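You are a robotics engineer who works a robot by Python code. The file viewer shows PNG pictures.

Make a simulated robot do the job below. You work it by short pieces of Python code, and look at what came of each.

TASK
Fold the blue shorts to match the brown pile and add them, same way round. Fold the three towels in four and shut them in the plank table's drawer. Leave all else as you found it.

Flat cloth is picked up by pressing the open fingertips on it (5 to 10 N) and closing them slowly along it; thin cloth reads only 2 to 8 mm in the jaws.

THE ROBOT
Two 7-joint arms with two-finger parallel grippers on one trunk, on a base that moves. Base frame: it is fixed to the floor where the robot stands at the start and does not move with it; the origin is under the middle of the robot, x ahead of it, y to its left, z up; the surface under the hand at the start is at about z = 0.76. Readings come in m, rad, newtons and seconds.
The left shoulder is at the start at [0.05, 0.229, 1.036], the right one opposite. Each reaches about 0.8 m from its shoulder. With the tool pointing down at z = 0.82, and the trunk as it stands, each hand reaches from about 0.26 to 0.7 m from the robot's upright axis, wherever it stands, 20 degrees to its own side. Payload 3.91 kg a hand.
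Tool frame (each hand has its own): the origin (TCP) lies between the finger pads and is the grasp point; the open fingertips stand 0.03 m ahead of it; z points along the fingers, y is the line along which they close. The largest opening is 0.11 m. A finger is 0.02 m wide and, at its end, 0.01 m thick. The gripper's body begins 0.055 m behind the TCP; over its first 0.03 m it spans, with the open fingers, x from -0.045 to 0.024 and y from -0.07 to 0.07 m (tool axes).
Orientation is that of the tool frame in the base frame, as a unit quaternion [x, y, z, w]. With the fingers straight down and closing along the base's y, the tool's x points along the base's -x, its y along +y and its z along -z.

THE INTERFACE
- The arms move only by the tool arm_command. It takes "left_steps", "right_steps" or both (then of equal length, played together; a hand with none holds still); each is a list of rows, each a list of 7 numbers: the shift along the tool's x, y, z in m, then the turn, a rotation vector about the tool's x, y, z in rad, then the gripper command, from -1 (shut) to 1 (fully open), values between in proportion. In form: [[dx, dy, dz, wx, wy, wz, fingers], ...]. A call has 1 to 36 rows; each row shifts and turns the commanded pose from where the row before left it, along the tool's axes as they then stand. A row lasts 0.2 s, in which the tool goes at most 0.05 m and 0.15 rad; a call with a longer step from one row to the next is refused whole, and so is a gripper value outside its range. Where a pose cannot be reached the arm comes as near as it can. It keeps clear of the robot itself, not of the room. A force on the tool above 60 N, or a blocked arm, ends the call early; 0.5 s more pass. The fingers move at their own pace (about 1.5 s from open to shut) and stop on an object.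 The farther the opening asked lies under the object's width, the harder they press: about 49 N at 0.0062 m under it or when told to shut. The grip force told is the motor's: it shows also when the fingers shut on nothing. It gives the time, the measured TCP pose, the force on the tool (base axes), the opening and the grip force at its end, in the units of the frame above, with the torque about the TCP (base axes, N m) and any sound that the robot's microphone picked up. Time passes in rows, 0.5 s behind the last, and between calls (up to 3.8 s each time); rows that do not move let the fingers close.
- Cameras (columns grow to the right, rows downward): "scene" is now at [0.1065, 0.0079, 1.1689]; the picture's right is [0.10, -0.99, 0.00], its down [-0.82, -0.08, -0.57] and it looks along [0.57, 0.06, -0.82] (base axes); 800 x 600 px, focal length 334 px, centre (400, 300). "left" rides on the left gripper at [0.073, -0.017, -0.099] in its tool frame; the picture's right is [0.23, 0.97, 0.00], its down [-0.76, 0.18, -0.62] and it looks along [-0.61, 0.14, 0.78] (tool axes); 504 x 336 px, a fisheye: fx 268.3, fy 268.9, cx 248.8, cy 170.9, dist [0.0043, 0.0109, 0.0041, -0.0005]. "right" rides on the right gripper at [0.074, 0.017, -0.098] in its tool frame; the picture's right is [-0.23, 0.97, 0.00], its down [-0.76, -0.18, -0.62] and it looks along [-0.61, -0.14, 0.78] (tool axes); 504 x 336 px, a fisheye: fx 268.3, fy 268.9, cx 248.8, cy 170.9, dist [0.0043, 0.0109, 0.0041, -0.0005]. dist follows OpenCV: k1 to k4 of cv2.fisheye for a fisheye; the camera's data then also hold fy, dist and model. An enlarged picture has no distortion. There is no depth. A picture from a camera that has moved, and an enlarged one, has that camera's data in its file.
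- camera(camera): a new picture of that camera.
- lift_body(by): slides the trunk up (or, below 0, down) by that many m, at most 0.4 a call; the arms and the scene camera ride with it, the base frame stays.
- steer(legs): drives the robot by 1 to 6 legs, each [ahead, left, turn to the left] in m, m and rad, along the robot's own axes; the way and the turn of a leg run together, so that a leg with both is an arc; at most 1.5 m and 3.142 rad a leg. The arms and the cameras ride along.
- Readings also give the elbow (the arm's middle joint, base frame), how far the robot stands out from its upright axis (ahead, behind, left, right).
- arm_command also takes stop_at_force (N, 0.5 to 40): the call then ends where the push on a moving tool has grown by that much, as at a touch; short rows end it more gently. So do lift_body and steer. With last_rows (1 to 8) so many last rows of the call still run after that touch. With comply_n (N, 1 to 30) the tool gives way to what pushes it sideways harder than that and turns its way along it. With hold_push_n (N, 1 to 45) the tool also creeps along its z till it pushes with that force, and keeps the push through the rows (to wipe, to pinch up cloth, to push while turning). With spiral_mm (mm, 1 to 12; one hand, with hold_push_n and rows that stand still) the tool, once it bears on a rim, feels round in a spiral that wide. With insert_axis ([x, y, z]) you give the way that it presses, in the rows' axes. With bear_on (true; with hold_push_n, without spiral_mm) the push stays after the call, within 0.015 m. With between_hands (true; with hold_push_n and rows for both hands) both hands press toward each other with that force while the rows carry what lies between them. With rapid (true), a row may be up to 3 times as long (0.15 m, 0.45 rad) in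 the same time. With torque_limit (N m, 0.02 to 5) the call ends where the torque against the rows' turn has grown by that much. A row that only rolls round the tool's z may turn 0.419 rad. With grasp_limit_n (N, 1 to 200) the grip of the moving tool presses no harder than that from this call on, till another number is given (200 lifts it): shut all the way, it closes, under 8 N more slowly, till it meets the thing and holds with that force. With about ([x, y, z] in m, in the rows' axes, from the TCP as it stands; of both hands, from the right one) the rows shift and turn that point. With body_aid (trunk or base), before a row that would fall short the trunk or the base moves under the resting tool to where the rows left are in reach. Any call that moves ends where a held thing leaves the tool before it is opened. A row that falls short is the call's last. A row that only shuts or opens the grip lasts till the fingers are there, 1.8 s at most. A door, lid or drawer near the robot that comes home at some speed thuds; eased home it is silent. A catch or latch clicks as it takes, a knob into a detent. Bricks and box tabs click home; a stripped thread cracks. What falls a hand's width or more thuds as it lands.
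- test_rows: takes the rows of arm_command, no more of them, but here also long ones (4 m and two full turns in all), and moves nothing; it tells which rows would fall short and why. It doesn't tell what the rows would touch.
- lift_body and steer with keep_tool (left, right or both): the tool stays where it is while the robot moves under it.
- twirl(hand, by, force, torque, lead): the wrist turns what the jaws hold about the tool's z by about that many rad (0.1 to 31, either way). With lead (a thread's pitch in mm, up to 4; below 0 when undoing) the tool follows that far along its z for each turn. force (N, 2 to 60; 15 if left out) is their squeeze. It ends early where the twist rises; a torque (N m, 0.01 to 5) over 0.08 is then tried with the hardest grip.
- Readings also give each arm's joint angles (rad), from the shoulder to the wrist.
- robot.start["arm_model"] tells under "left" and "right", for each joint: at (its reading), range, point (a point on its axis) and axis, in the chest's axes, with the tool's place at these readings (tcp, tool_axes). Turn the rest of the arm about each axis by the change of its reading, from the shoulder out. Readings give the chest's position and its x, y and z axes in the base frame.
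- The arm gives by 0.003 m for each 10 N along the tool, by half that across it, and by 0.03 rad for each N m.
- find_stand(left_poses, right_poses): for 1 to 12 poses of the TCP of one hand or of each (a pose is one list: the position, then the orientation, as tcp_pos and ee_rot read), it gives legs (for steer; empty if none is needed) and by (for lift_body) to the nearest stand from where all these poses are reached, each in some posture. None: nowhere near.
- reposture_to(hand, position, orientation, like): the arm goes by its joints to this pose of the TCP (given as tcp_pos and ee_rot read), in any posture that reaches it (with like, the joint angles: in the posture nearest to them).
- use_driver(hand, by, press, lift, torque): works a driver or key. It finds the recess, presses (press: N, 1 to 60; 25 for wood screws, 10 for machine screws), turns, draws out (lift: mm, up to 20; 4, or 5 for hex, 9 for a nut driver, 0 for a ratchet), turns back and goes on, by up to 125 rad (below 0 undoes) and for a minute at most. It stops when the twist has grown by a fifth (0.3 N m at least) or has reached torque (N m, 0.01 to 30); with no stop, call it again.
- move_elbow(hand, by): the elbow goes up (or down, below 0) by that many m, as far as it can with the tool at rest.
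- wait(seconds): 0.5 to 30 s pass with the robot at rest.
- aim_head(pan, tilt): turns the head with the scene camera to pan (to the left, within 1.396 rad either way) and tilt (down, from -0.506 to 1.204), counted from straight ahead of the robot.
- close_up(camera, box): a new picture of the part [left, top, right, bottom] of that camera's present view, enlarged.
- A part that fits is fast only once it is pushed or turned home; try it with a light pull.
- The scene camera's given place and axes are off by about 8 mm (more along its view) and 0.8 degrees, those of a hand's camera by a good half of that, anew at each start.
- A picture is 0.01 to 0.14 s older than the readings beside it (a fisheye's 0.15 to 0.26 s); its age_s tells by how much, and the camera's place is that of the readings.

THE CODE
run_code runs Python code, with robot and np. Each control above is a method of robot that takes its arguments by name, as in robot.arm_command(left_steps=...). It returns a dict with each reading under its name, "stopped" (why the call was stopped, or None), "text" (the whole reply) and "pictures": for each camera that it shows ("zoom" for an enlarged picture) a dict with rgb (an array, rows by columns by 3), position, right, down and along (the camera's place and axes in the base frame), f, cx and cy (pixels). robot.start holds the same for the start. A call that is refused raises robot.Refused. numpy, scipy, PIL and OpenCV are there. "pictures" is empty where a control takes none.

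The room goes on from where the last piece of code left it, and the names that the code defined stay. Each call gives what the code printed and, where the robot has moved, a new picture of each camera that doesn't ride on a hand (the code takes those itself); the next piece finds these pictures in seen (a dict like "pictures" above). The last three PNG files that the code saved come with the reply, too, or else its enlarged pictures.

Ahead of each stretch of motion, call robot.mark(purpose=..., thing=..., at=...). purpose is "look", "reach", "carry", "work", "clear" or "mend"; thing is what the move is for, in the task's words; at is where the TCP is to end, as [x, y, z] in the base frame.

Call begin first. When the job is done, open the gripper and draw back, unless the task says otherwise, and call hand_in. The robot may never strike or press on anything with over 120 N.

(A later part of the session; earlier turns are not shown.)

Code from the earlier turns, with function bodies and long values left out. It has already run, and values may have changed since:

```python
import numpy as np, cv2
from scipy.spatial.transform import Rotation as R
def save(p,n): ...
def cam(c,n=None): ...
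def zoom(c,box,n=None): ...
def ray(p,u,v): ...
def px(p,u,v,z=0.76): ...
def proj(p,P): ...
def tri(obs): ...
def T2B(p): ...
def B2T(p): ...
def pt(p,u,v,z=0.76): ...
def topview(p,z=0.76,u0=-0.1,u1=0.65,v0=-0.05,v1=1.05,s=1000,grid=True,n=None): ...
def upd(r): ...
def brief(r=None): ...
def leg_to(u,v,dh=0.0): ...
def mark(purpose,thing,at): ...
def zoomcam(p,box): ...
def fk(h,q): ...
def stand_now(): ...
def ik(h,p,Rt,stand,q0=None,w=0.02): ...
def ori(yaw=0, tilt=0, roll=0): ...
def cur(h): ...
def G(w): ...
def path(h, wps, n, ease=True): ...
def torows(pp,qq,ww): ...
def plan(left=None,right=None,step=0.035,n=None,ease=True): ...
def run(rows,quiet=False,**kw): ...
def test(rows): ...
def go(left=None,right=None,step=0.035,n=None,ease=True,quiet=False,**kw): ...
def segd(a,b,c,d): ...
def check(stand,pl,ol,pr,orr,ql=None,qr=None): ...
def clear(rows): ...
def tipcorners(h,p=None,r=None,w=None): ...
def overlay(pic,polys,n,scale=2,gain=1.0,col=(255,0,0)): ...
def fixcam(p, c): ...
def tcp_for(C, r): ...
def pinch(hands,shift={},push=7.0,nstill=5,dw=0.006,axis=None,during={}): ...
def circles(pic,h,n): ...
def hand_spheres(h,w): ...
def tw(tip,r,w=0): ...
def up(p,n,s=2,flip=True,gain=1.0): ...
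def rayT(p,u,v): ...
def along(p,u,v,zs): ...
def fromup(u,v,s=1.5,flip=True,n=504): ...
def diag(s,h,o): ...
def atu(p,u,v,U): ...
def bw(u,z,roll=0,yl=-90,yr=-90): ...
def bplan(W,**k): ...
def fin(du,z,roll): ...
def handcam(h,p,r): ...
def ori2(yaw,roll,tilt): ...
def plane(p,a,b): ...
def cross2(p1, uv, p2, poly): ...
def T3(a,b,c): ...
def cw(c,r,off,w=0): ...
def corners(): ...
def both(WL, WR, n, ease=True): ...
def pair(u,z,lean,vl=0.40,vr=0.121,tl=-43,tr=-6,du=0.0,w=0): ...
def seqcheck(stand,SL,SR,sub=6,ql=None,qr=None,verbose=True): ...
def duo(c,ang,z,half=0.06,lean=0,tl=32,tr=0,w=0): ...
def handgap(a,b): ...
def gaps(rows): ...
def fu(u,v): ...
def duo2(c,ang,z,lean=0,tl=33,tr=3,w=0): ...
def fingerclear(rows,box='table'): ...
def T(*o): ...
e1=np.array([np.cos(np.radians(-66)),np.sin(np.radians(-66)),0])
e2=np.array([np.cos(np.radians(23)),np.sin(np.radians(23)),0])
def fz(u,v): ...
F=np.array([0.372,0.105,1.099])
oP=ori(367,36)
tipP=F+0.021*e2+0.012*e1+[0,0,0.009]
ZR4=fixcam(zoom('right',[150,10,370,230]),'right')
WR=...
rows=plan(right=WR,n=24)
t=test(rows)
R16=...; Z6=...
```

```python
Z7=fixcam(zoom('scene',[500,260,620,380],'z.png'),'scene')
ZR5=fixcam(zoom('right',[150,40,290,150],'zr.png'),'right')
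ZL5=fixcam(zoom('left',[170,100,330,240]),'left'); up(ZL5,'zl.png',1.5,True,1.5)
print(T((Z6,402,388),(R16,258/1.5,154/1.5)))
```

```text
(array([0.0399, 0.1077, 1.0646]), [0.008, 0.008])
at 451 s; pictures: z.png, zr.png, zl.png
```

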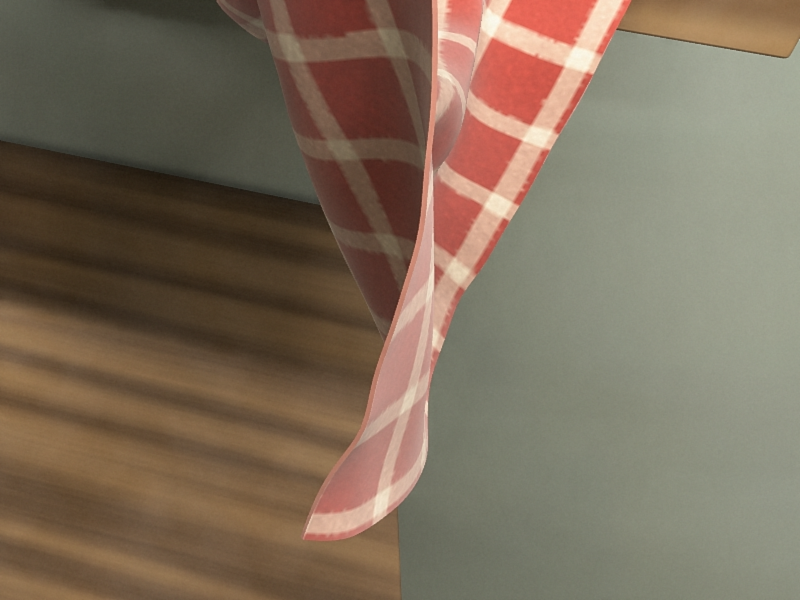

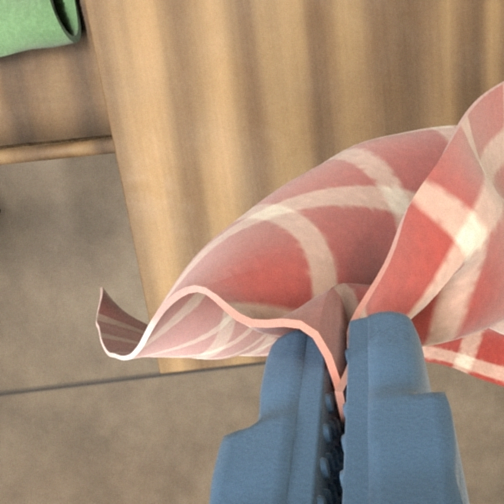

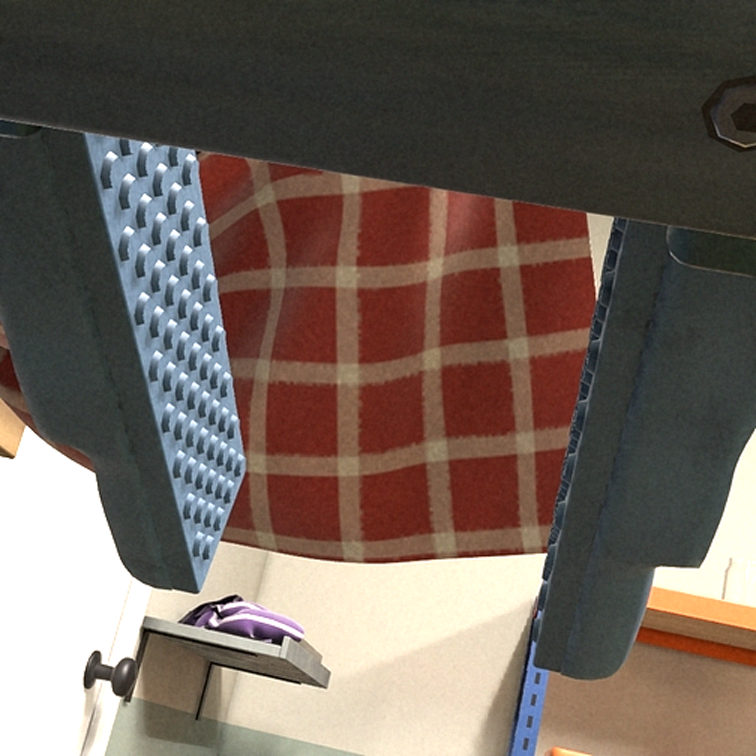

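```python
Tc,e=T((Z7,304,539),(ZR5,102,289)); print(Tc,e)
pz=[(304,539),(320,495),(340,460),(360,435),(375,380),(395,310),(420,230),(430,160),(436,80),(433,0)]
prr=[(102,289),(97,320),(103,342),(115,356),(132,356),(150,328),(175,295),(200,288),(240,318)]
for uv in pz[1:8]: print(uv,cross2(Z7,uv,ZR5,prr))
print('bottom')
pb=[(304,539),(340,540),(380,520),(415,485),(428,440),(430,380)]
for uv in [(112,303),(125,315),(144,322)]: print(cross2(ZR5,uv,Z7,pb))
for uv in [(550,552),(445,558),(352,562),(262,550),(225,542)]:
    o,d=rayT(ZL5,*fz(*uv)); print([ (o+d*(V-o[1])/d[1]).round(3) for V in(0.085,0.10)])
for uv in [(585,215),(594,300)]:
    o,d=rayT(ZL5,*fz(*uv)); print('side',[ (o+d*(V-o[1])/d[1]).round(3) for V in(0.10,0.12)])
print(T((Z7,408,400),(ZR5,225,335)))
```

```text
[0.0399 0.1085 1.0625] [0.007, 0.007]
(320, 495) (array([0.0427, 0.1101, 1.0779]), 0.0053)
(340, 460) (array([0.0449, 0.1105, 1.0902]), 0.0031)
(360, 435) (array([0.0464, 0.1101, 1.0992]), 0.0009)
(375, 380) (array([0.0493, 0.1123, 1.1169]), 0.0)
(395, 310) (array([0.0739, 0.1081, 1.1216]), 0.0)
(420, 230) (array([0.0728, 0.1104, 1.1506]), 0.0)
(430, 160) (array([0.0586, 0.1182, 1.1823]), 0.0)
bottom
(array([0.0441, 0.0977, 1.0732]), 0.0)
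(array([0.049 , 0.0935, 1.0779]), 0.0001)
(array([0.0563, 0.0904, 1.0803]), 0.0)
[array([0.053, 0.085, 1.061]), array([0.053, 0.1  , 1.058])]
[array([0.089, 0.085, 1.052]), array([0.088, 0.1  , 1.049])]
[array([0.122, 0.085, 1.044]), array([0.12 , 0.1  , 1.041])]
[array([0.155, 0.085, 1.041]), array([0.152, 0.1  , 1.039])]
[array([0.169, 0.085, 1.041]), array([0.166, 0.1  , 1.039])]
side [array([0.062, 0.1  , 1.188]), array([0.062, 0.12 , 1.178])]
side [array([0.053, 0.1  , 1.154]), array([0.054, 0.12 , 1.146])]
(array([0.088 , 0.0864, 1.0793]), [0.0051, 0.0051])
at 451 s; pictures: none, as the robot has not moved
```

```python
Tc=np.array([0.039,0.109,1.063])
oG=ori(-38,79); f=oG.apply([0,0,1]); upv=-oG.apply([1,0,0]); print(f,upv)
tipG=Tc+0.022*f+0.013*upv
rows=plan(left=[tw((0.025,0.24,1.06),ori(-60,76),0.042),tw(tipG-0.05*f,oG,0.042)],step=0.03); clear(rows); t=test(rows); g=gaps(rows)
if 'every row' in t:
    mark('reach','red checked towel',tipG-0.03*f)
    r=run(rows)
    Z7=fixcam(zoom('scene',[460,290,600,410],'z.png'),'scene')
    ZR5=fixcam(zoom('right',[110,20,270,160],'zr.png'),'right')
    ZL5=fixcam(zoom('left',[150,40,350,220]),'left'); up(ZL5,'zl.png',1.5,True,1.3)
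```

```text
[ 0.7735 -0.6044 -0.1908] [ 0.1504 -0.1175  0.9816]
left {} lowest tip 0.998
test 11 rows: every row is in reach
hand gaps [0.411, 0.394, 0.373, 0.352, 0.33, 0.309, 0.29, 0.274, 0.263, 0.253, 0.247]
  >> ["left joints allow a turn about the tool's z of: [2.618, -4.538]"]
t 453.9 stopped None base [-0.4253  0.169 ] 0.283 chest z 1.2759 out [0.56, 0.3, 0.34, 0.48]
  left [-0.0032  0.1417  1.0874] z [ 0.77 -0.6  -0.19] y [0.61 0.79 0.  ] w 0.0402 g 0.1 F [0.5 0.2 0. ] elb [-0.16  0.53  1.25]
  right [0.1175 0.1249 1.3222] z [ 0.13  0.2  -0.97] y [0.98 0.14 0.16] w 0.0019 g 48.7 F [ 0.1 -0.9 -0.9] elb [-0.07 -0.15  1.43]
at 454 s; pictures: scene, z.png, zr.png, zl.png
```

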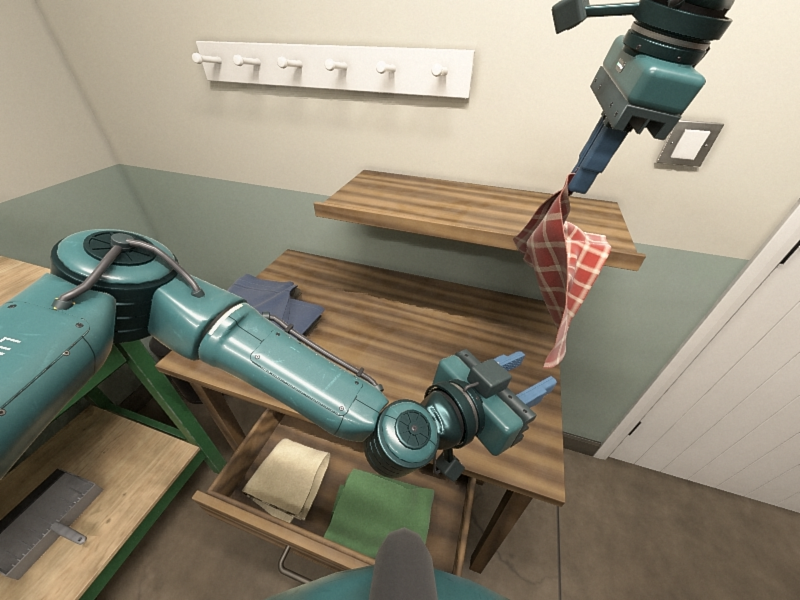

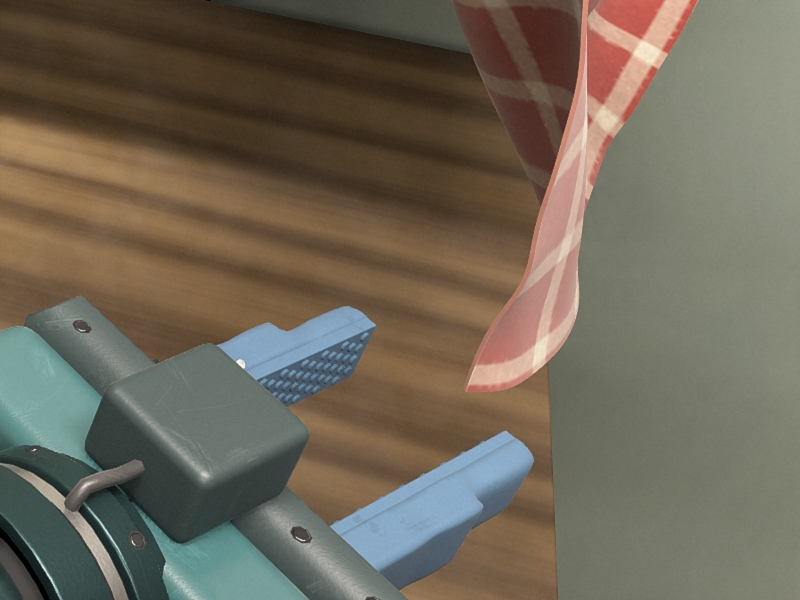

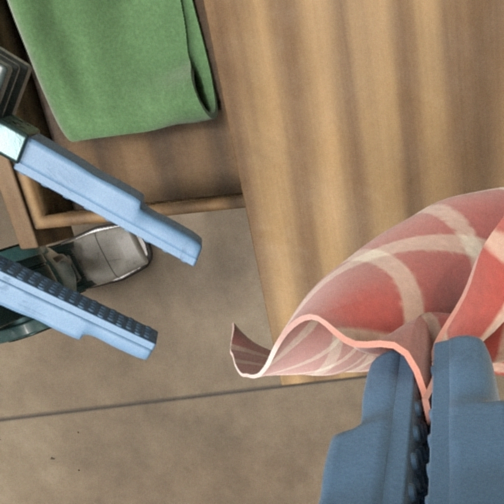

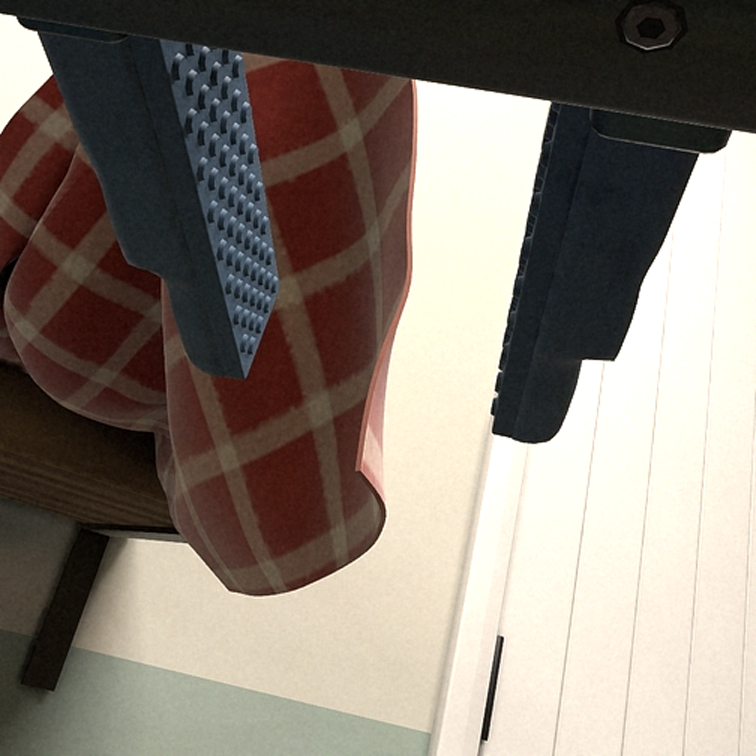

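```python
p,rr=cur('left')
def tl_(X): return rr.inv().apply(X-p)
c,e=T((Z7,466,391),(ZR5,233,324),(ZL5,*fz(358,468))); print(tl_(c),e)
a,e=T((Z7,376,323),(ZR5,194,266),(ZL5,*fz(277,292))); print(tl_(a),e,'expect (-0.009,0.020,0.030)')
b,e=T((Z7,505,431),(ZR5,155,343)); print(tl_(b),e,'expect (-0.009,-0.020,0.030)')
c2,e=T((Z7,466,391),(ZL5,*fz(358,468))); a2,_=T((Z7,376,323),(ZL5,*fz(277,292))); print(tl_(c2),tl_(a2))
c2,e=T((ZR5,233,324),(ZL5,*fz(358,468))); a2,_=T((ZR5,194,266),(ZL5,*fz(277,292))); print(tl_(c2),tl_(a2))
prr=[(233,324),(231,350),(240,370),(255,376),(272,355),(295,322),(315,317),(350,340)]
for uv in [(368,400),(388,340),(408,285),(411,200),(415,100)]:
    q=cross2(ZL5,fz(*uv),ZR5,prr); print(tl_(q[0]),q[1])
pb=[(466,391),(495,391),(535,372),(565,340),(578,300),(580,240)]
for uv in [(375,488),(385,515),(370,550),(320,580)]:
    q=cross2(ZL5,fz(*uv),Z7,pb); print('b',tl_(q[0]),q[1])
```

```text
[ 0.0103 -0.0013  0.0569] [0.0063, 0.0081, 0.003]
[-0.0067  0.0183  0.0288] [0.0047, 0.0057, 0.0011] expect (-0.009,0.020,0.030)
[-0.0062 -0.0245  0.0285] [0.0052, 0.0052] expect (-0.009,-0.020,0.030)
[0.0118 0.0009 0.0501] [-0.0057  0.02    0.0256]
[ 0.0061 -0.0023  0.061 ] [-0.0094  0.0172  0.0314]
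[-0.0169  0.0064  0.0813] 0.0001
[-0.0307  0.0049  0.0773] 0.0001
[-0.0322  0.0009  0.0558] 0.0
[-0.053   0.0047  0.053 ] 0.0
[-0.0809  0.0098  0.0493] 0.0
b [ 0.0117 -0.0023  0.0576] 0.0
b [ 0.0103 -0.0039  0.0739] 0.0
b [ 0.0151 -0.0018  0.0814] 0.0001
b [0.0253 0.0051 0.0732] 0.0
at 454 s; pictures: none, as the robot has not moved
```

```python
p,rr=cur('left'); tgt=p+rr.apply([-0.004,0.0,0.051])
mark('reach','red checked towel',tgt)
rows=plan(left=[(tgt,rr,0.036)],n=4); rows['left_steps']+= [[0,0,0,0,0,0,-1]]
r=run(rows)
Z7=fixcam(zoom('scene',[460,290,600,410],'z.png'),'scene')
ZR5=fixcam(zoom('right',[110,20,270,160],'zr.png'),'right')
ZL5=fixcam(zoom('left',[150,40,350,220]),'left'); up(ZL5,'zl.png',1.5,True,1.3)
```

```text
>> ["left joints allow a turn about the tool's z of: [2.618, -4.538]"]
t 455.9 stopped None base [-0.4252  0.169 ] 0.283 chest z 1.2759 out [0.56, 0.3, 0.3, 0.48]
  left [0.037  0.1104 1.082 ] z [ 0.77 -0.61 -0.19] y [ 0.62  0.79 -0.  ] w 0.0019 g 48.9 F [0.6 0.2 0.3] elb [-0.15  0.5   1.24]
  right [0.1175 0.1249 1.3222] z [ 0.13  0.2  -0.97] y [0.98 0.14 0.16] w 0.0019 g 48.7 F [ 0.4 -0.7 -0.9] elb [-0.07 -0.15  1.43]
at 456 s; pictures: scene, z.png, zr.png, zl.png
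```

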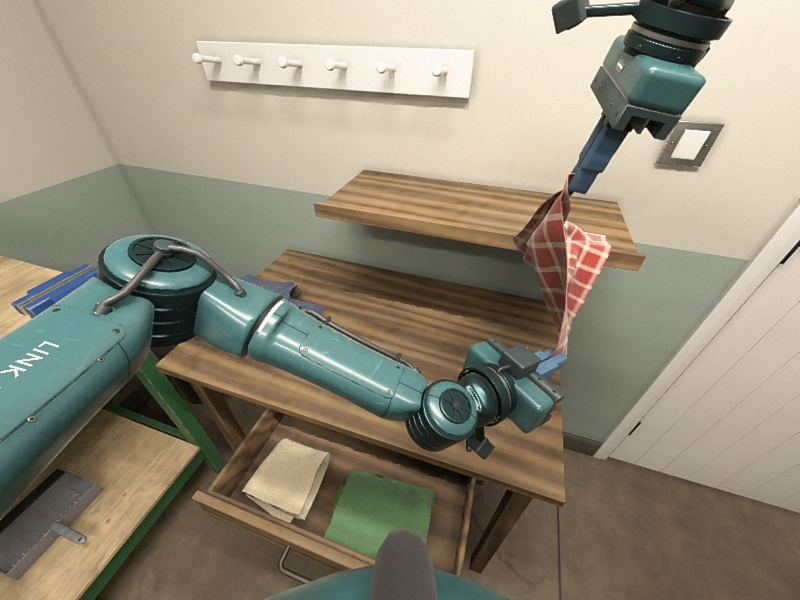

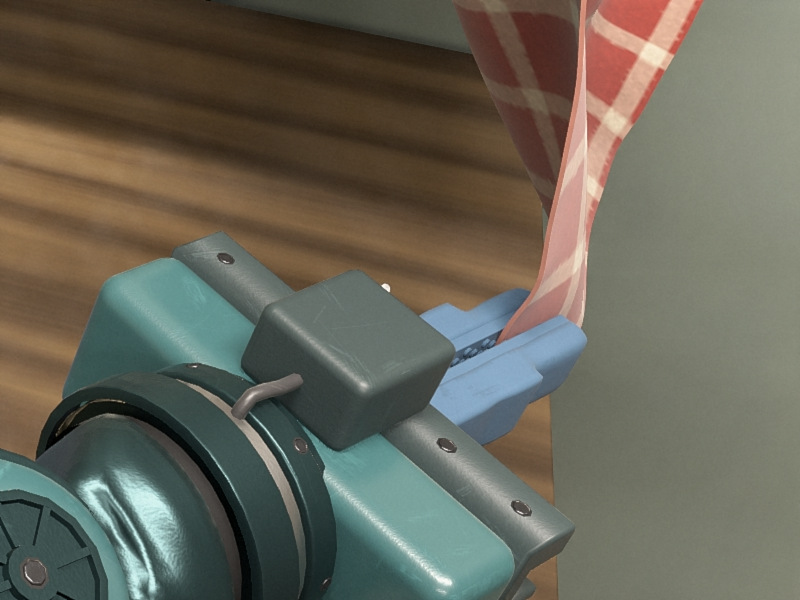

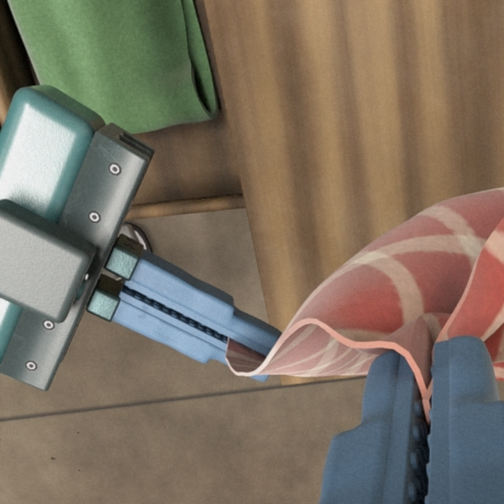

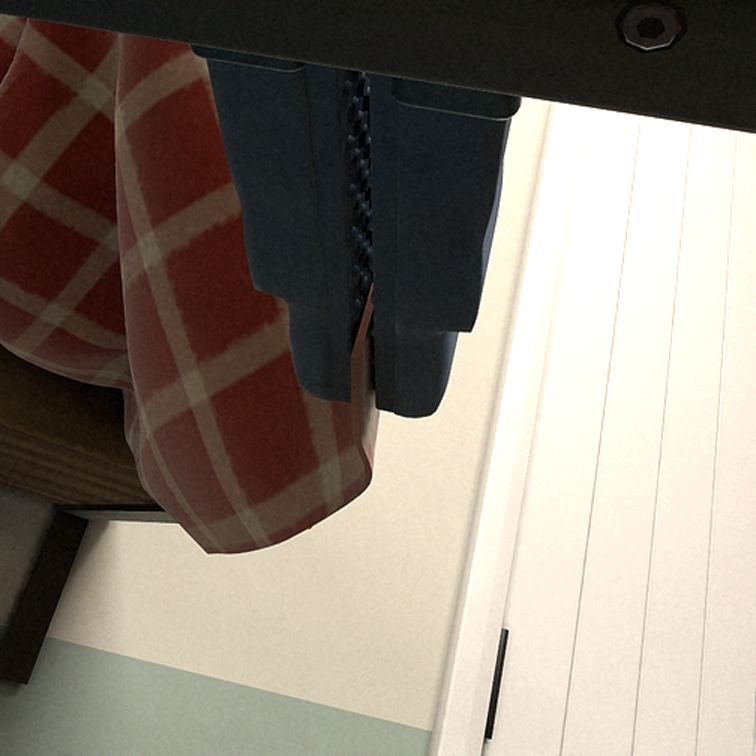

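```python
offL=np.array([0.013,0,0.013]); offR=np.array([0.006,0,0.012]); print(corners())
WL=[cw((0.035,0.20,1.10),ori(-55,62),offL),cw((0.02,0.31,1.19),ori(-75,38),offL),cw((0.0,0.385,1.31),ori2(-90,-22,10),offL)]
WR=[cw((0.10,0.125,1.315),ori2(274,-14,-22),offR),cw((0.055,0.115,1.315),ori2(271,-18,-35),offR),cw((0.0,0.125,1.31),ori2(270,-20,-45),offR)]
rows=both(WL,WR,22); clear(rows); t=test(rows); g=gaps(rows)
```

```text
(array([0.0451, 0.104 , 1.0668]), array([0.118 , 0.1331, 1.3116]))
spacing [0.257 0.256 0.254 0.252 0.249 0.246 0.242 0.239 0.237 0.235 0.232 0.231
 0.231 0.232 0.234 0.237 0.24  0.243 0.247 0.25  0.254 0.257 0.26 ]
max step 0.024775918056351133 0.09801957722039183
left {} lowest tip 1.067
right {} lowest tip 1.284
test 22 rows: every row is in reach
hand gaps [0.234, 0.232, 0.23, 0.226, 0.221, 0.217, 0.213, 0.211, 0.209, 0.209, 0.21, 0.213, 0.218, 0.223, 0.226, 0.23, 0.232, 0.232, 0.231, 0.23, 0.229, 0.228]
at 456 s; pictures: scene
```

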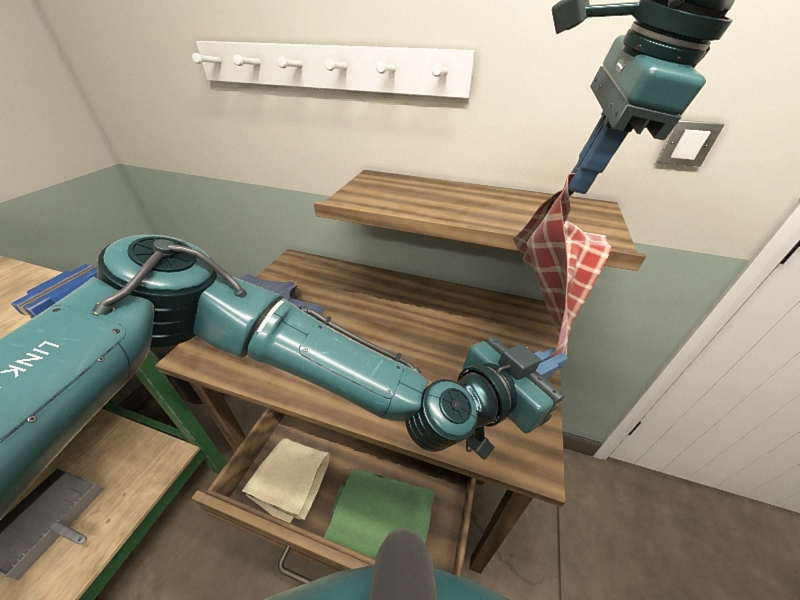

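```python
WL=[cw((0.035,0.20,1.095),ori(-55,62),offL),cw((0.025,0.315,1.18),ori(-75,38),offL),cw((0.012,0.39,1.295),ori2(-90,-20,10),offL)]
WR=[cw((0.10,0.125,1.312),ori2(274,-14,-22),offR),cw((0.06,0.118,1.305),ori2(271,-17,-35),offR),cw((0.012,0.13,1.295),ori2(270,-18,-45),offR)]
rows=both(WL,WR,22); t=test(rows)
if 'every row' in t:
    mark('work','red checked towel',WL[-1][0])
    r=run(rows); print(corners())
    S=fixcam(cam('scene'),'scene')
    L16=fixcam(cam('left'),'left'); R16=fixcam(cam('right'),'right'); up(L16,'l.png',1.5,True); up(R16,'r.png',1.5,False)
```

```text
spacing [0.257 0.256 0.255 0.253 0.25  0.247 0.243 0.241 0.239 0.237 0.234 0.232
 0.232 0.234 0.236 0.238 0.241 0.245 0.248 0.251 0.255 0.257 0.26 ]
max step 0.02498637517254875 0.09564938489689084
test 22 rows: every row is in reach
  >> ["left joints allow a turn about the tool's z of: [2.269, -4.189]", "right joints allow a turn about the tool's z of: [3.491, -2.618]"]
t 461.0 stopped None base [-0.4252  0.169 ] 0.283 chest z 1.2762 out [0.52, 0.3, 0.44, 0.58]
  left [0.006  0.3797 1.3083] z [ 0.33 -0.17 -0.93] y [0.94 0.01 0.34] w 0.0019 g 49.3 F [ 0.4  0.6 -0.2] elb [-0.3   0.59  1.48]
  right [0.0105 0.1175 1.299 ] z [ 0.22  0.71 -0.67] y [ 0.95 -0.    0.31] w 0.0019 g 49.3 F [ 0.1 -1.1 -1.6] elb [-0.14 -0.28  1.34]
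(array([0.011 , 0.3903, 1.2941]), array([0.0118, 0.1302, 1.295 ]))
at 463 s; pictures: scene, l.png, r.png
```

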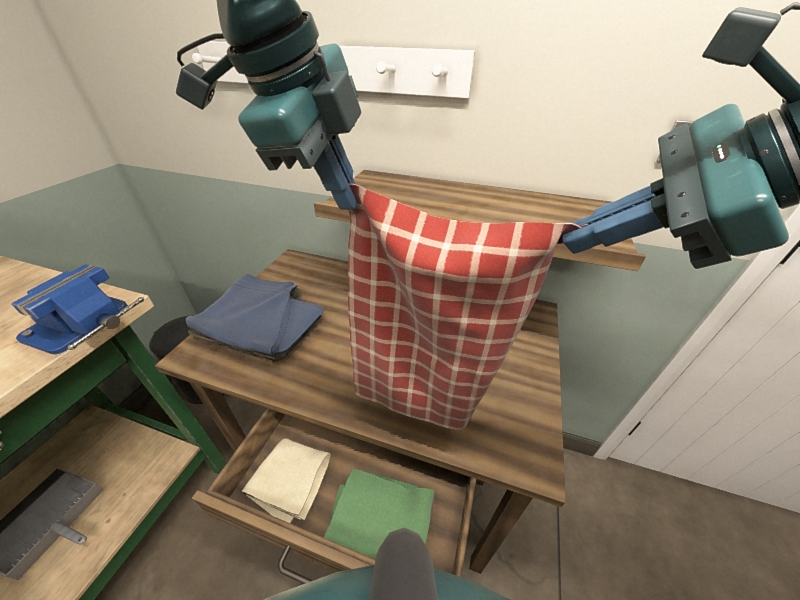

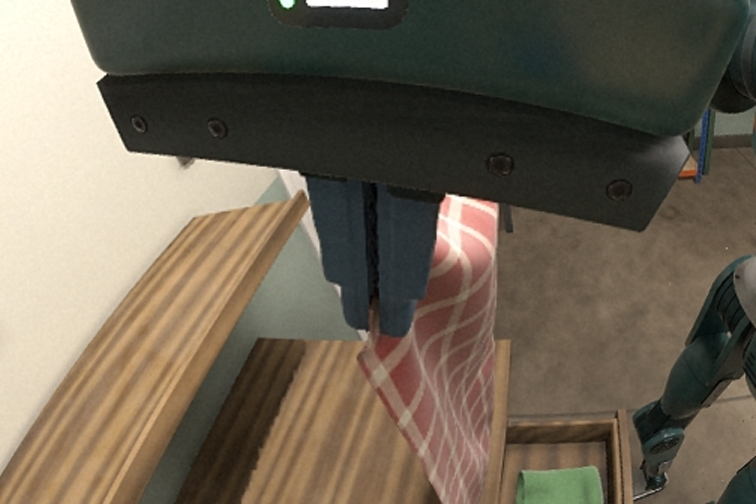

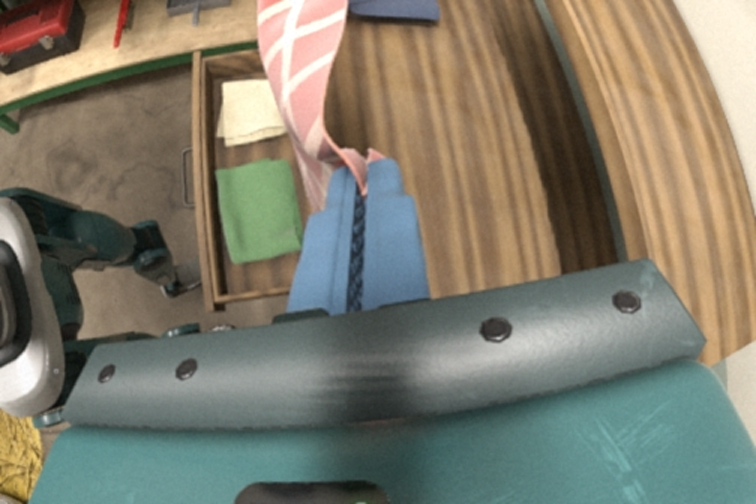

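```python
Z8=fixcam(zoom('scene',[290,160,650,440],'z.png'),'scene'); S=fixcam(cam('scene'),'scene')
for U in(-0.01,0.012,0.03): print(U,atu(S,355,393,U),atu(S,464,429,U))
print([atu(S,*uv,0.012) for uv in[(352,186),(355,215),(565,225),(560,240)]])
ZR5=fixcam(zoom('right',[160,60,300,180],'zr.png'),'right')
```

```text
-0.01 [-0.01    0.3889  0.9407] [-0.01    0.1984  0.9325]
0.012 [0.012  0.4021 0.9047] [0.012  0.1977 0.8959]
0.03 [0.03   0.4129 0.8752] [0.03   0.197  0.8659]
[array([0.012 , 0.3717, 1.2966]), array([0.012 , 0.3711, 1.2631]), array([0.012 , 0.1529, 1.2875]), array([0.012 , 0.1527, 1.2716])]
at 465 s; pictures: z.png, zr.png
```

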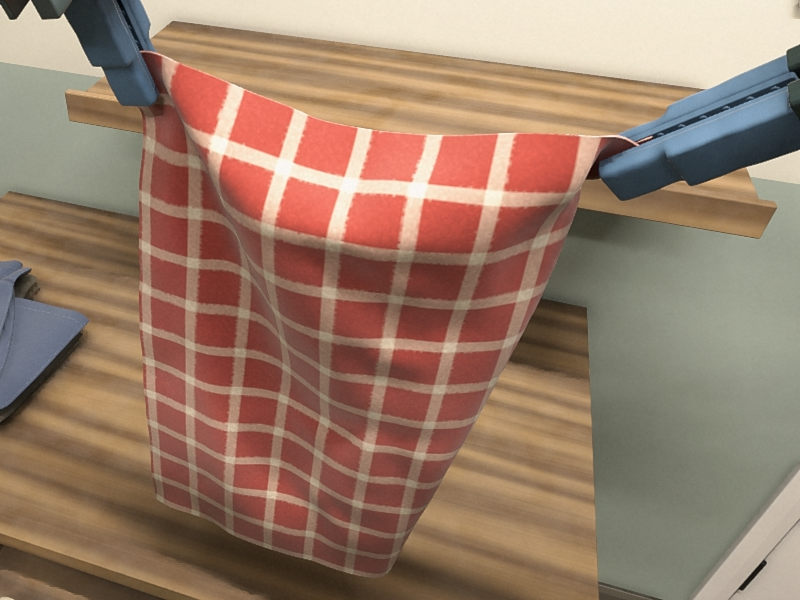

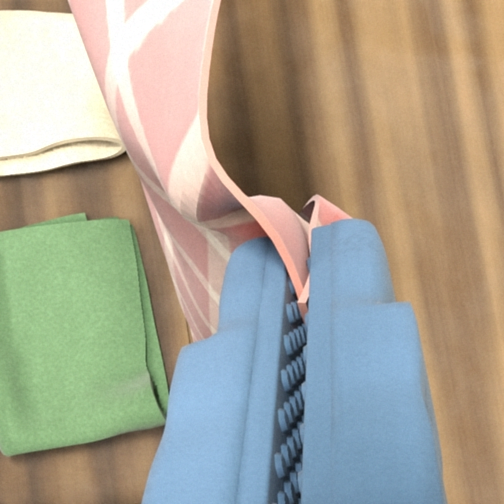

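```python
def pair(u,z,lean,vl=0.396,vr=0.124,tl=6,tr=-48,du=0.0,w=0):
    return cw((u+du,vl,z),ori2(-90,-lean,tl),offL,w), cw((u-du,vr,z),ori2(270,-lean,tr),offR,w)
W=[pair(0.025,1.20,5)]
rows=both([w[0] for w in W],[w[1] for w in W],6); t=test(rows)
if 'every row' in t:
    mark('work','red checked towel',W[-1][0][0])
    r=run(rows); print(corners())
    Z8=fixcam(zoom('scene',[290,200,650,480],'z.png'),'scene')
    L16=fixcam(cam('left'),'left'); R16=fixcam(cam('right'),'right'); up(L16,'l.png',1.5,True); up(R16,'r.png',1.5,False)
```

```text
spacing [0.26  0.262 0.264 0.266 0.268 0.271 0.272]
max step 0.019341836274900565 0.05317272256123345
test 6 rows: every row is in reach
  >> ["left joints allow a turn about the tool's z of: [2.094, -4.189]", "right joints allow a turn about the tool's z of: [3.84, -2.443]"]
t 467.0 stopped None base [-0.4252  0.169 ] 0.283 chest z 1.2771 out [0.55, 0.3, 0.4, 0.58]
  left [0.0242 0.3845 1.214 ] z [ 0.09 -0.11 -0.99] y [ 1.   -0.    0.09] w 0.0019 g 48.8 F [ 0.1  0.5 -0.3] elb [-0.24  0.57  1.45]
  right [0.0243 0.1113 1.2032] z [ 0.06  0.74 -0.67] y [ 1.   -0.    0.09] w 0.0019 g 49.2 F [-0.  -0.8 -1.9] elb [-0.14 -0.29  1.31]
(array([0.0255, 0.396 , 1.1997]), array([0.0247, 0.1242, 1.1996]))
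at 468 s; pictures: scene, z.png, l.png, r.png
```

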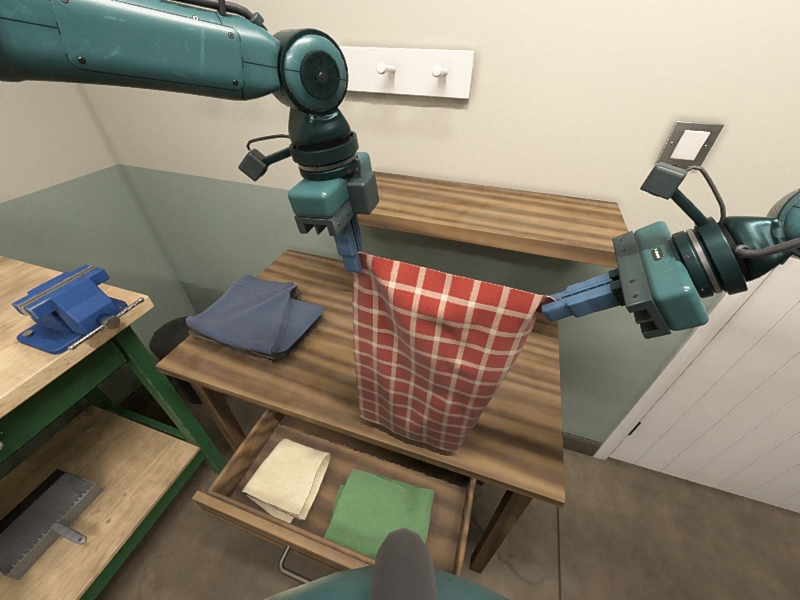

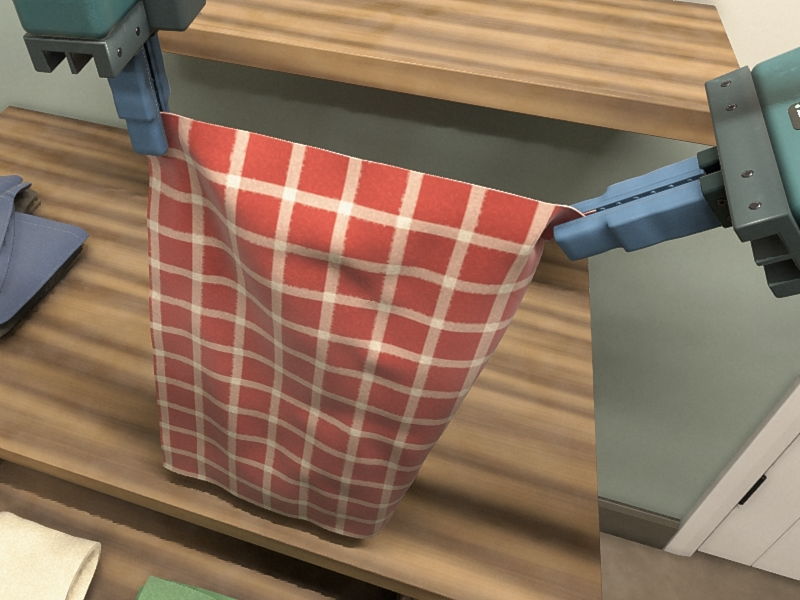

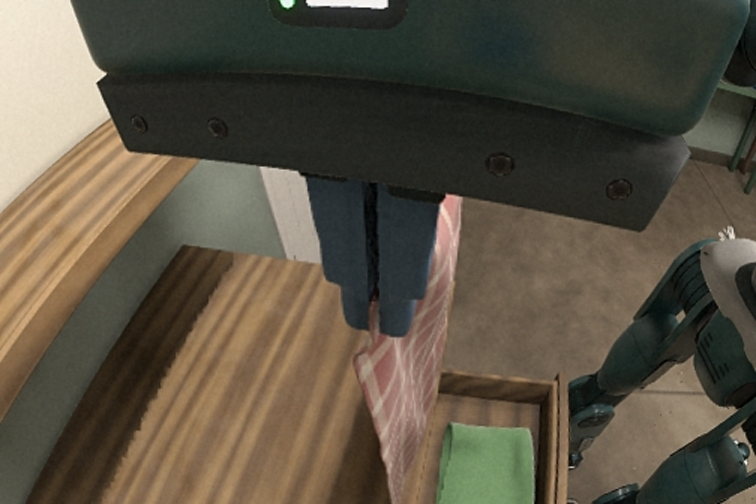

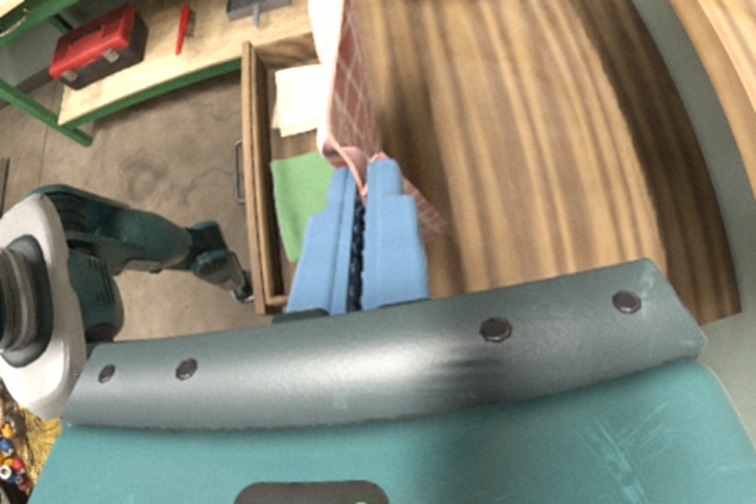

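```python
ZR5=fixcam(zoom('right',[190,20,350,180],'zr.png'),'right')
for z in(0.80,0.82): print(z,[pt(R16,u/1.5,v/1.5,z) for u,v in[(450,235),(425,200),(400,172),(382,150),(375,110),(360,60),(348,20)]])
for z in(0.80,0.82): print(z,[pt(Z8,*uv,z) for uv in[(165,465),(200,480),(262,505),(330,530),(372,537),(390,515)]])
```

```text
0.8 [array([0.1062, 0.1774, 0.8   ]), array([0.0819, 0.2301, 0.8   ]), array([0.0553, 0.2753, 0.8   ]), array([0.0362, 0.3122, 0.8   ]), array([0.0364, 0.3776, 0.8   ]), array([0.0276, 0.4725, 0.8   ]), array([0.0199, 0.5618, 0.8   ])]
0.82 [array([0.1034, 0.1739, 0.82  ]), array([0.0799, 0.2246, 0.82  ]), array([0.0544, 0.2681, 0.82  ]), array([0.036 , 0.3036, 0.82  ]), array([0.0362, 0.3666, 0.82  ]), array([0.0277, 0.4578, 0.82  ]), array([0.0203, 0.5437, 0.82  ])]
0.8 [array([0.0263, 0.4057, 0.8   ]), array([0.0226, 0.3675, 0.8   ]), array([0.018 , 0.3036, 0.8   ]), array([0.0153, 0.2379, 0.8   ]), array([0.0213, 0.2006, 0.8   ]), array([0.047, 0.189, 0.8  ])]
0.82 [array([0.0157, 0.3994, 0.82  ]), array([0.0121, 0.3625, 0.82  ]), array([0.0076, 0.3006, 0.82  ]), array([0.005, 0.237, 0.82 ]), array([0.0108, 0.2009, 0.82  ]), array([0.0358, 0.1896, 0.82  ])]
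at 468 s; pictures: zr.png
```

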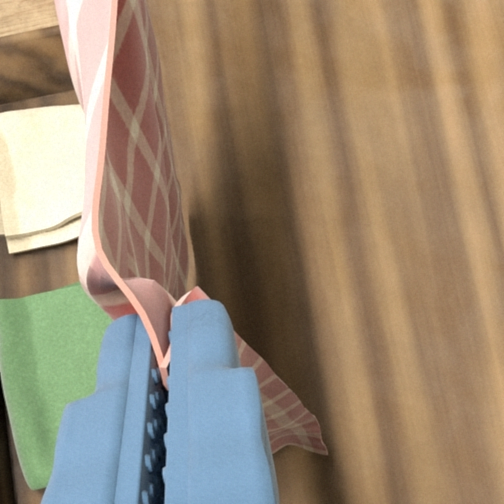

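```python
exR=np.array([0.010,0,0.027]); p,rr=cur('right'); ex0=p+rr.apply(exR); print(ex0)
cL,cR=corners()
oR=ori(200,-48)
WL=[cw((0.03,0.396,1.18),ori2(-90,-4,6),offL)]
WR=[cw(ex0+[0.005,0.003,-0.02],oR,exR)]
WL=[cw((0.028,0.396,1.19),ori2(-90,-4.5,6),offL)]+WL; WR=[cw(ex0+[0.002,0.002,-0.01],ori(235,-48),exR)]+WR
rows=both(WL,WR,11); clear(rows); t=test(rows)
if 'every row' in t:
    mark('work','red checked towel',WR[-1][0])
    r=run(rows); print(corners())
    Z8=fixcam(zoom('scene',[290,220,650,500],'z.png'),'scene')
    L16=fixcam(cam('left'),'left'); R16=fixcam(cam('right'),'right'); up(L16,'l.png',1.5,True); up(R16,'r.png',1.5,False)
```

```text
[0.0253 0.138  1.1925]
spacing [0.272 0.271 0.271 0.27  0.269 0.268 0.267 0.266 0.264 0.263 0.261 0.26 ]
max step 0.0037743190629790607 0.13611135011011594
left {} lowest tip 1.163
right {} lowest tip 1.156
test 11 rows: right hand would fall short: row 9, 11 (row 9: joint 4 at its end (1 is at the shoulder); short by 0.004 m and 0.122 rad; the last pose is in reach with the trunk moved by -0.05 m; with body_aid the robot looks for a place from which the rows are in reach)
at 468 s; pictures: scene
```

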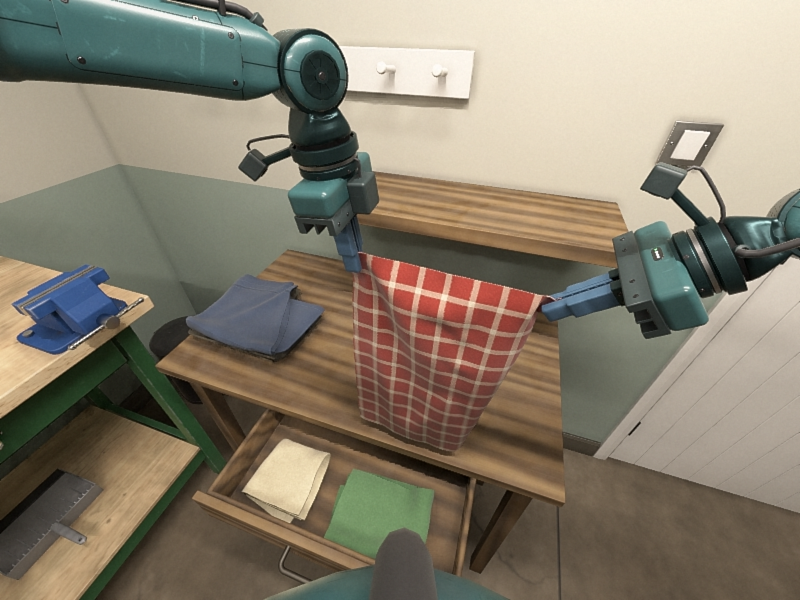

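```python
oR=ori(203,-38)
WL=[cw((0.033,0.396,1.192),ori2(-90,-4.5,6),offL),cw((0.04,0.396,1.183),ori2(-90,-4,6),offL)]
WR=[cw(ex0+[0.008,0.002,-0.008],ori(236,-42),exR),cw(ex0+[0.016,0.003,-0.017],oR,exR)]
rows=both(WL,WR,11); clear(rows); t=test(rows)
if 'every row' in t:
    mark('work','red checked towel',WR[-1][0])
    r=run(rows); print(corners())
    Z8=fixcam(zoom('scene',[290,220,650,500],'z.png'),'scene')
    L16=fixcam(cam('left'),'left'); R16=fixcam(cam('right'),'right'); up(L16,'l.png',1.5,True); up(R16,'r.png',1.5,False)
```

```text
spacing [0.272 0.271 0.27  0.27  0.269 0.267 0.266 0.265 0.264 0.262 0.261 0.26 ]
max step 0.002938331996203666 0.13364916738940033
left {} lowest tip 1.166
right {} lowest tip 1.161
test 11 rows: every row is in reach
  >> ["left joints allow a turn about the tool's z of: [2.094, -4.189]", "right joints allow a turn about the tool's z of: [1.571, -4.538]"]
t 470.5 stopped None base [-0.4252  0.169 ] 0.283 chest z 1.2754 out [0.56, 0.3, 0.39, 0.53]
  left [0.0389 0.3847 1.1976] z [ 0.07 -0.1  -0.99] y [ 1.   -0.    0.07] w 0.0019 g 49.1 F [ 0.2  0.5 -0.5] elb [-0.23  0.56  1.43]
  right [0.0194 0.1312 1.191 ] z [ 0.57  0.25 -0.78] y [ 0.39 -0.92 -0.01] w 0.0021 g 49.2 F [ 1.1 -0.9 -0.4] elb [-0.08 -0.21  1.38]
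(array([0.0399, 0.3962, 1.1833]), array([0.0305, 0.136 , 1.1853]))
at 471 s; pictures: scene, z.png, l.png, r.png
```

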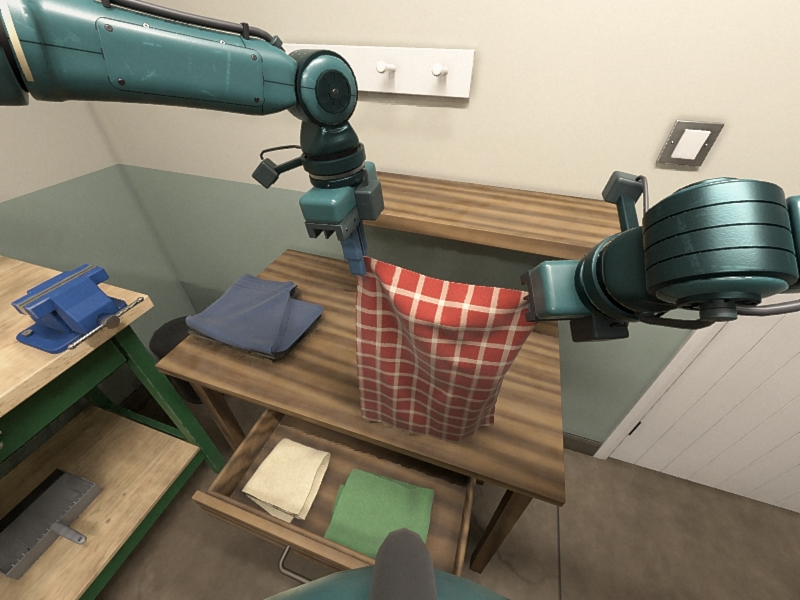

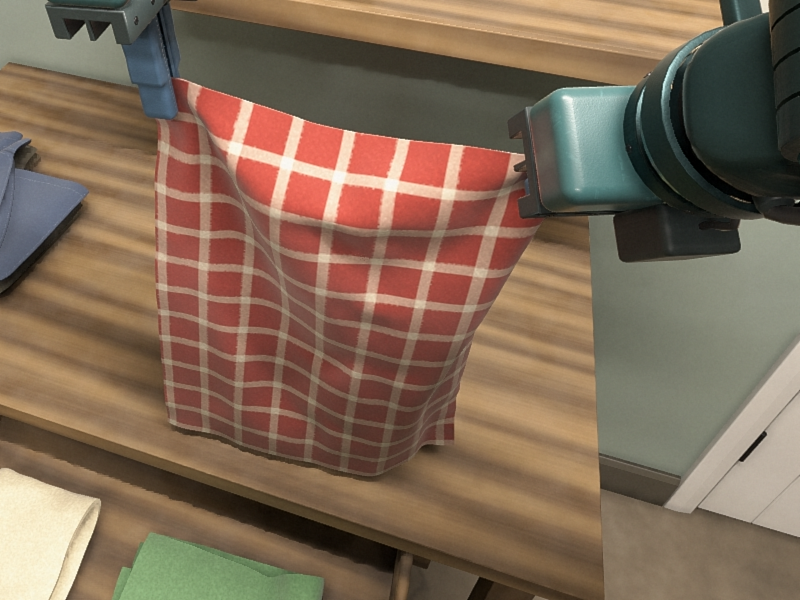

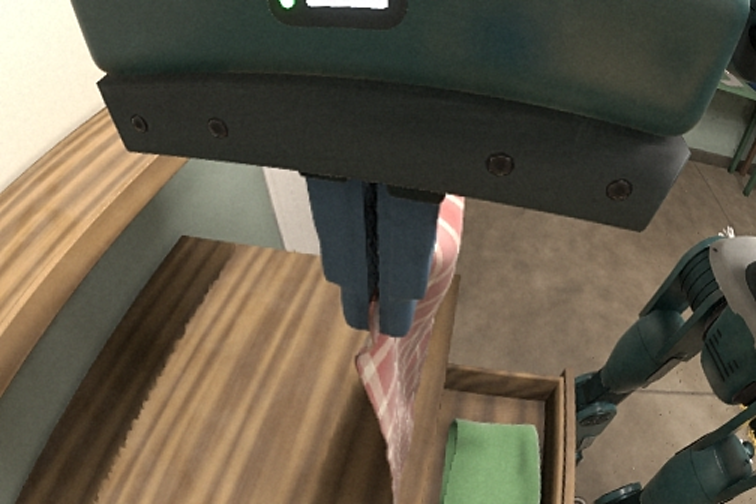

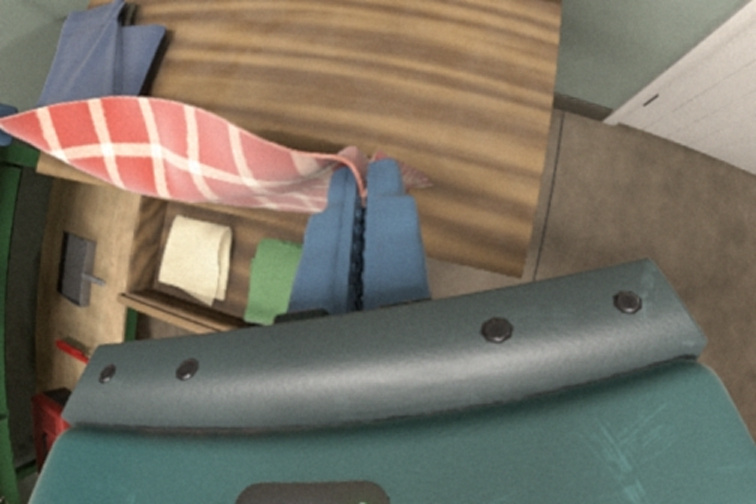

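```python
print(T((Z8,454,439),(R16,432/1.5,183/1.5)))
for z in(0.78,0.80): print(z,[pt(Z8,*uv,z) for uv in[(172,425),(240,447),(310,463),(375,475),(420,448),(454,439)]])
def pair3(u,z,lean,yawR,tiltR,vl=0.398,vr=0.134,dz=0.0,dv=0.0):
    # left by its corner, right by the point where the top edge leaves its fingers
    oR=R.from_euler('y',-lean if False else 0,degrees=True)*ori(yawR,tiltR)
    return cw((u,vl+dv,z),ori2(-90,-lean,6),offL), cw((u+0.001,vr+dv,z-0.006+dz),oR,exR)
pts=[(0.016,1.172,2,204,-30),(0.024,1.152,5,204,-30),(0.075,1.138,12,206,-32),(0.135,1.095,22,210,-34),(0.195,1.035,30,216,-37),(0.25,0.972,36,222,-40)]
W=[pair3(*p) for p in pts]
rows=both([w[0] for w in W],[w[1] for w in W],28); clear(rows); t=test(rows)
```

```text
(array([0.0921, 0.1323, 0.8078]), [0.0056, 0.0056])
0.78 [array([0.0354, 0.4034, 0.78  ]), array([0.0353, 0.3313, 0.78  ]), array([0.0416, 0.2625, 0.78  ]), array([0.05  , 0.2012, 0.78  ]), array([0.0913, 0.1649, 0.78  ]), array([0.1118, 0.1346, 0.78  ])]
0.8 [array([0.0248, 0.3974, 0.8   ]), array([0.0247, 0.3275, 0.8   ]), array([0.0308, 0.2608, 0.8   ]), array([0.0389, 0.2014, 0.8   ]), array([0.079 , 0.1663, 0.8   ]), array([0.0988, 0.1368, 0.8   ])]
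spacing [0.26  0.262 0.264 0.265 0.267 0.268 0.269 0.269 0.269 0.269 0.269 0.269
 0.269 0.269 0.269 0.269 0.27  0.27  0.27  0.27  0.271 0.271 0.271 0.272
 0.272 0.272 0.272 0.272 0.273]
max step 0.02094475991549509 0.04577195929177916
left {'shelf': (0.058, 27), 'lip': (0.058, 27)} lowest tip 0.953
right {'shelf': (0.051, 27), 'lip': (0.05, 27)} lowest tip 0.951
test 28 rows: every row is in reach
at 471 s; pictures: scene
```

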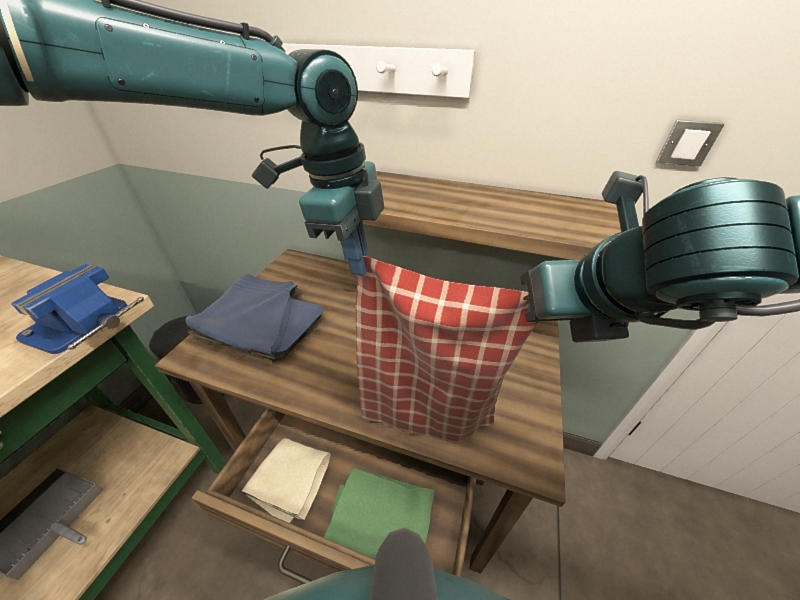

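```python
W=[pair3(*p,vr=v) for p,v in zip(pts,(0.136,0.135,0.135,0.135,0.1355,0.136))]
rows=both([w[0] for w in W],[w[1] for w in W],30)
mark('work','red checked towel',W[-1][0][0])
r=run(rows); print(corners())
Z8=fixcam(zoom('scene',[310,270,610,500],'z.png'),'scene')
L16=fixcam(cam('left'),'left'); R16=fixcam(cam('right'),'right'); up(L16,'l.png',1.5,True); up(R16,'r.png',1.5,False)
```

```text
spacing [0.26  0.261 0.263 0.264 0.265 0.266 0.267 0.267 0.267 0.267 0.267 0.268
 0.268 0.268 0.268 0.268 0.268 0.269 0.269 0.269 0.269 0.269 0.27  0.27
 0.27  0.27  0.27  0.27  0.27  0.271 0.271]
max step 0.01951256840532683 0.042725660088821164
  >> ["left joints allow a turn about the tool's z of: [1.745, -4.363]", "right joints allow a turn about the tool's z of: [2.618, -3.665]"]
t 477.6 stopped None base [-0.4252  0.169 ] 0.283 chest z 1.2766 out [0.73, 0.3, 0.3, 0.5]
  left [0.2417 0.3856 0.9825] z [ 0.58 -0.1  -0.81] y [ 0.81 -0.    0.58] w 0.0019 g 48.2 F [ 0.4  0.6 -0.1] elb [-0.14  0.47  1.24]
  right [0.2316 0.1185 0.9787] z [ 0.48  0.43 -0.77] y [ 0.67 -0.74 -0.  ] w 0.0021 g 49.0 F [ 1.  -1.1 -0.8] elb [-0.03 -0.16  1.27]
(array([0.25  , 0.3972, 0.9709]), array([0.2407, 0.1268, 0.9734]))
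at 478 s; pictures: scene, z.png, l.png, r.png
```

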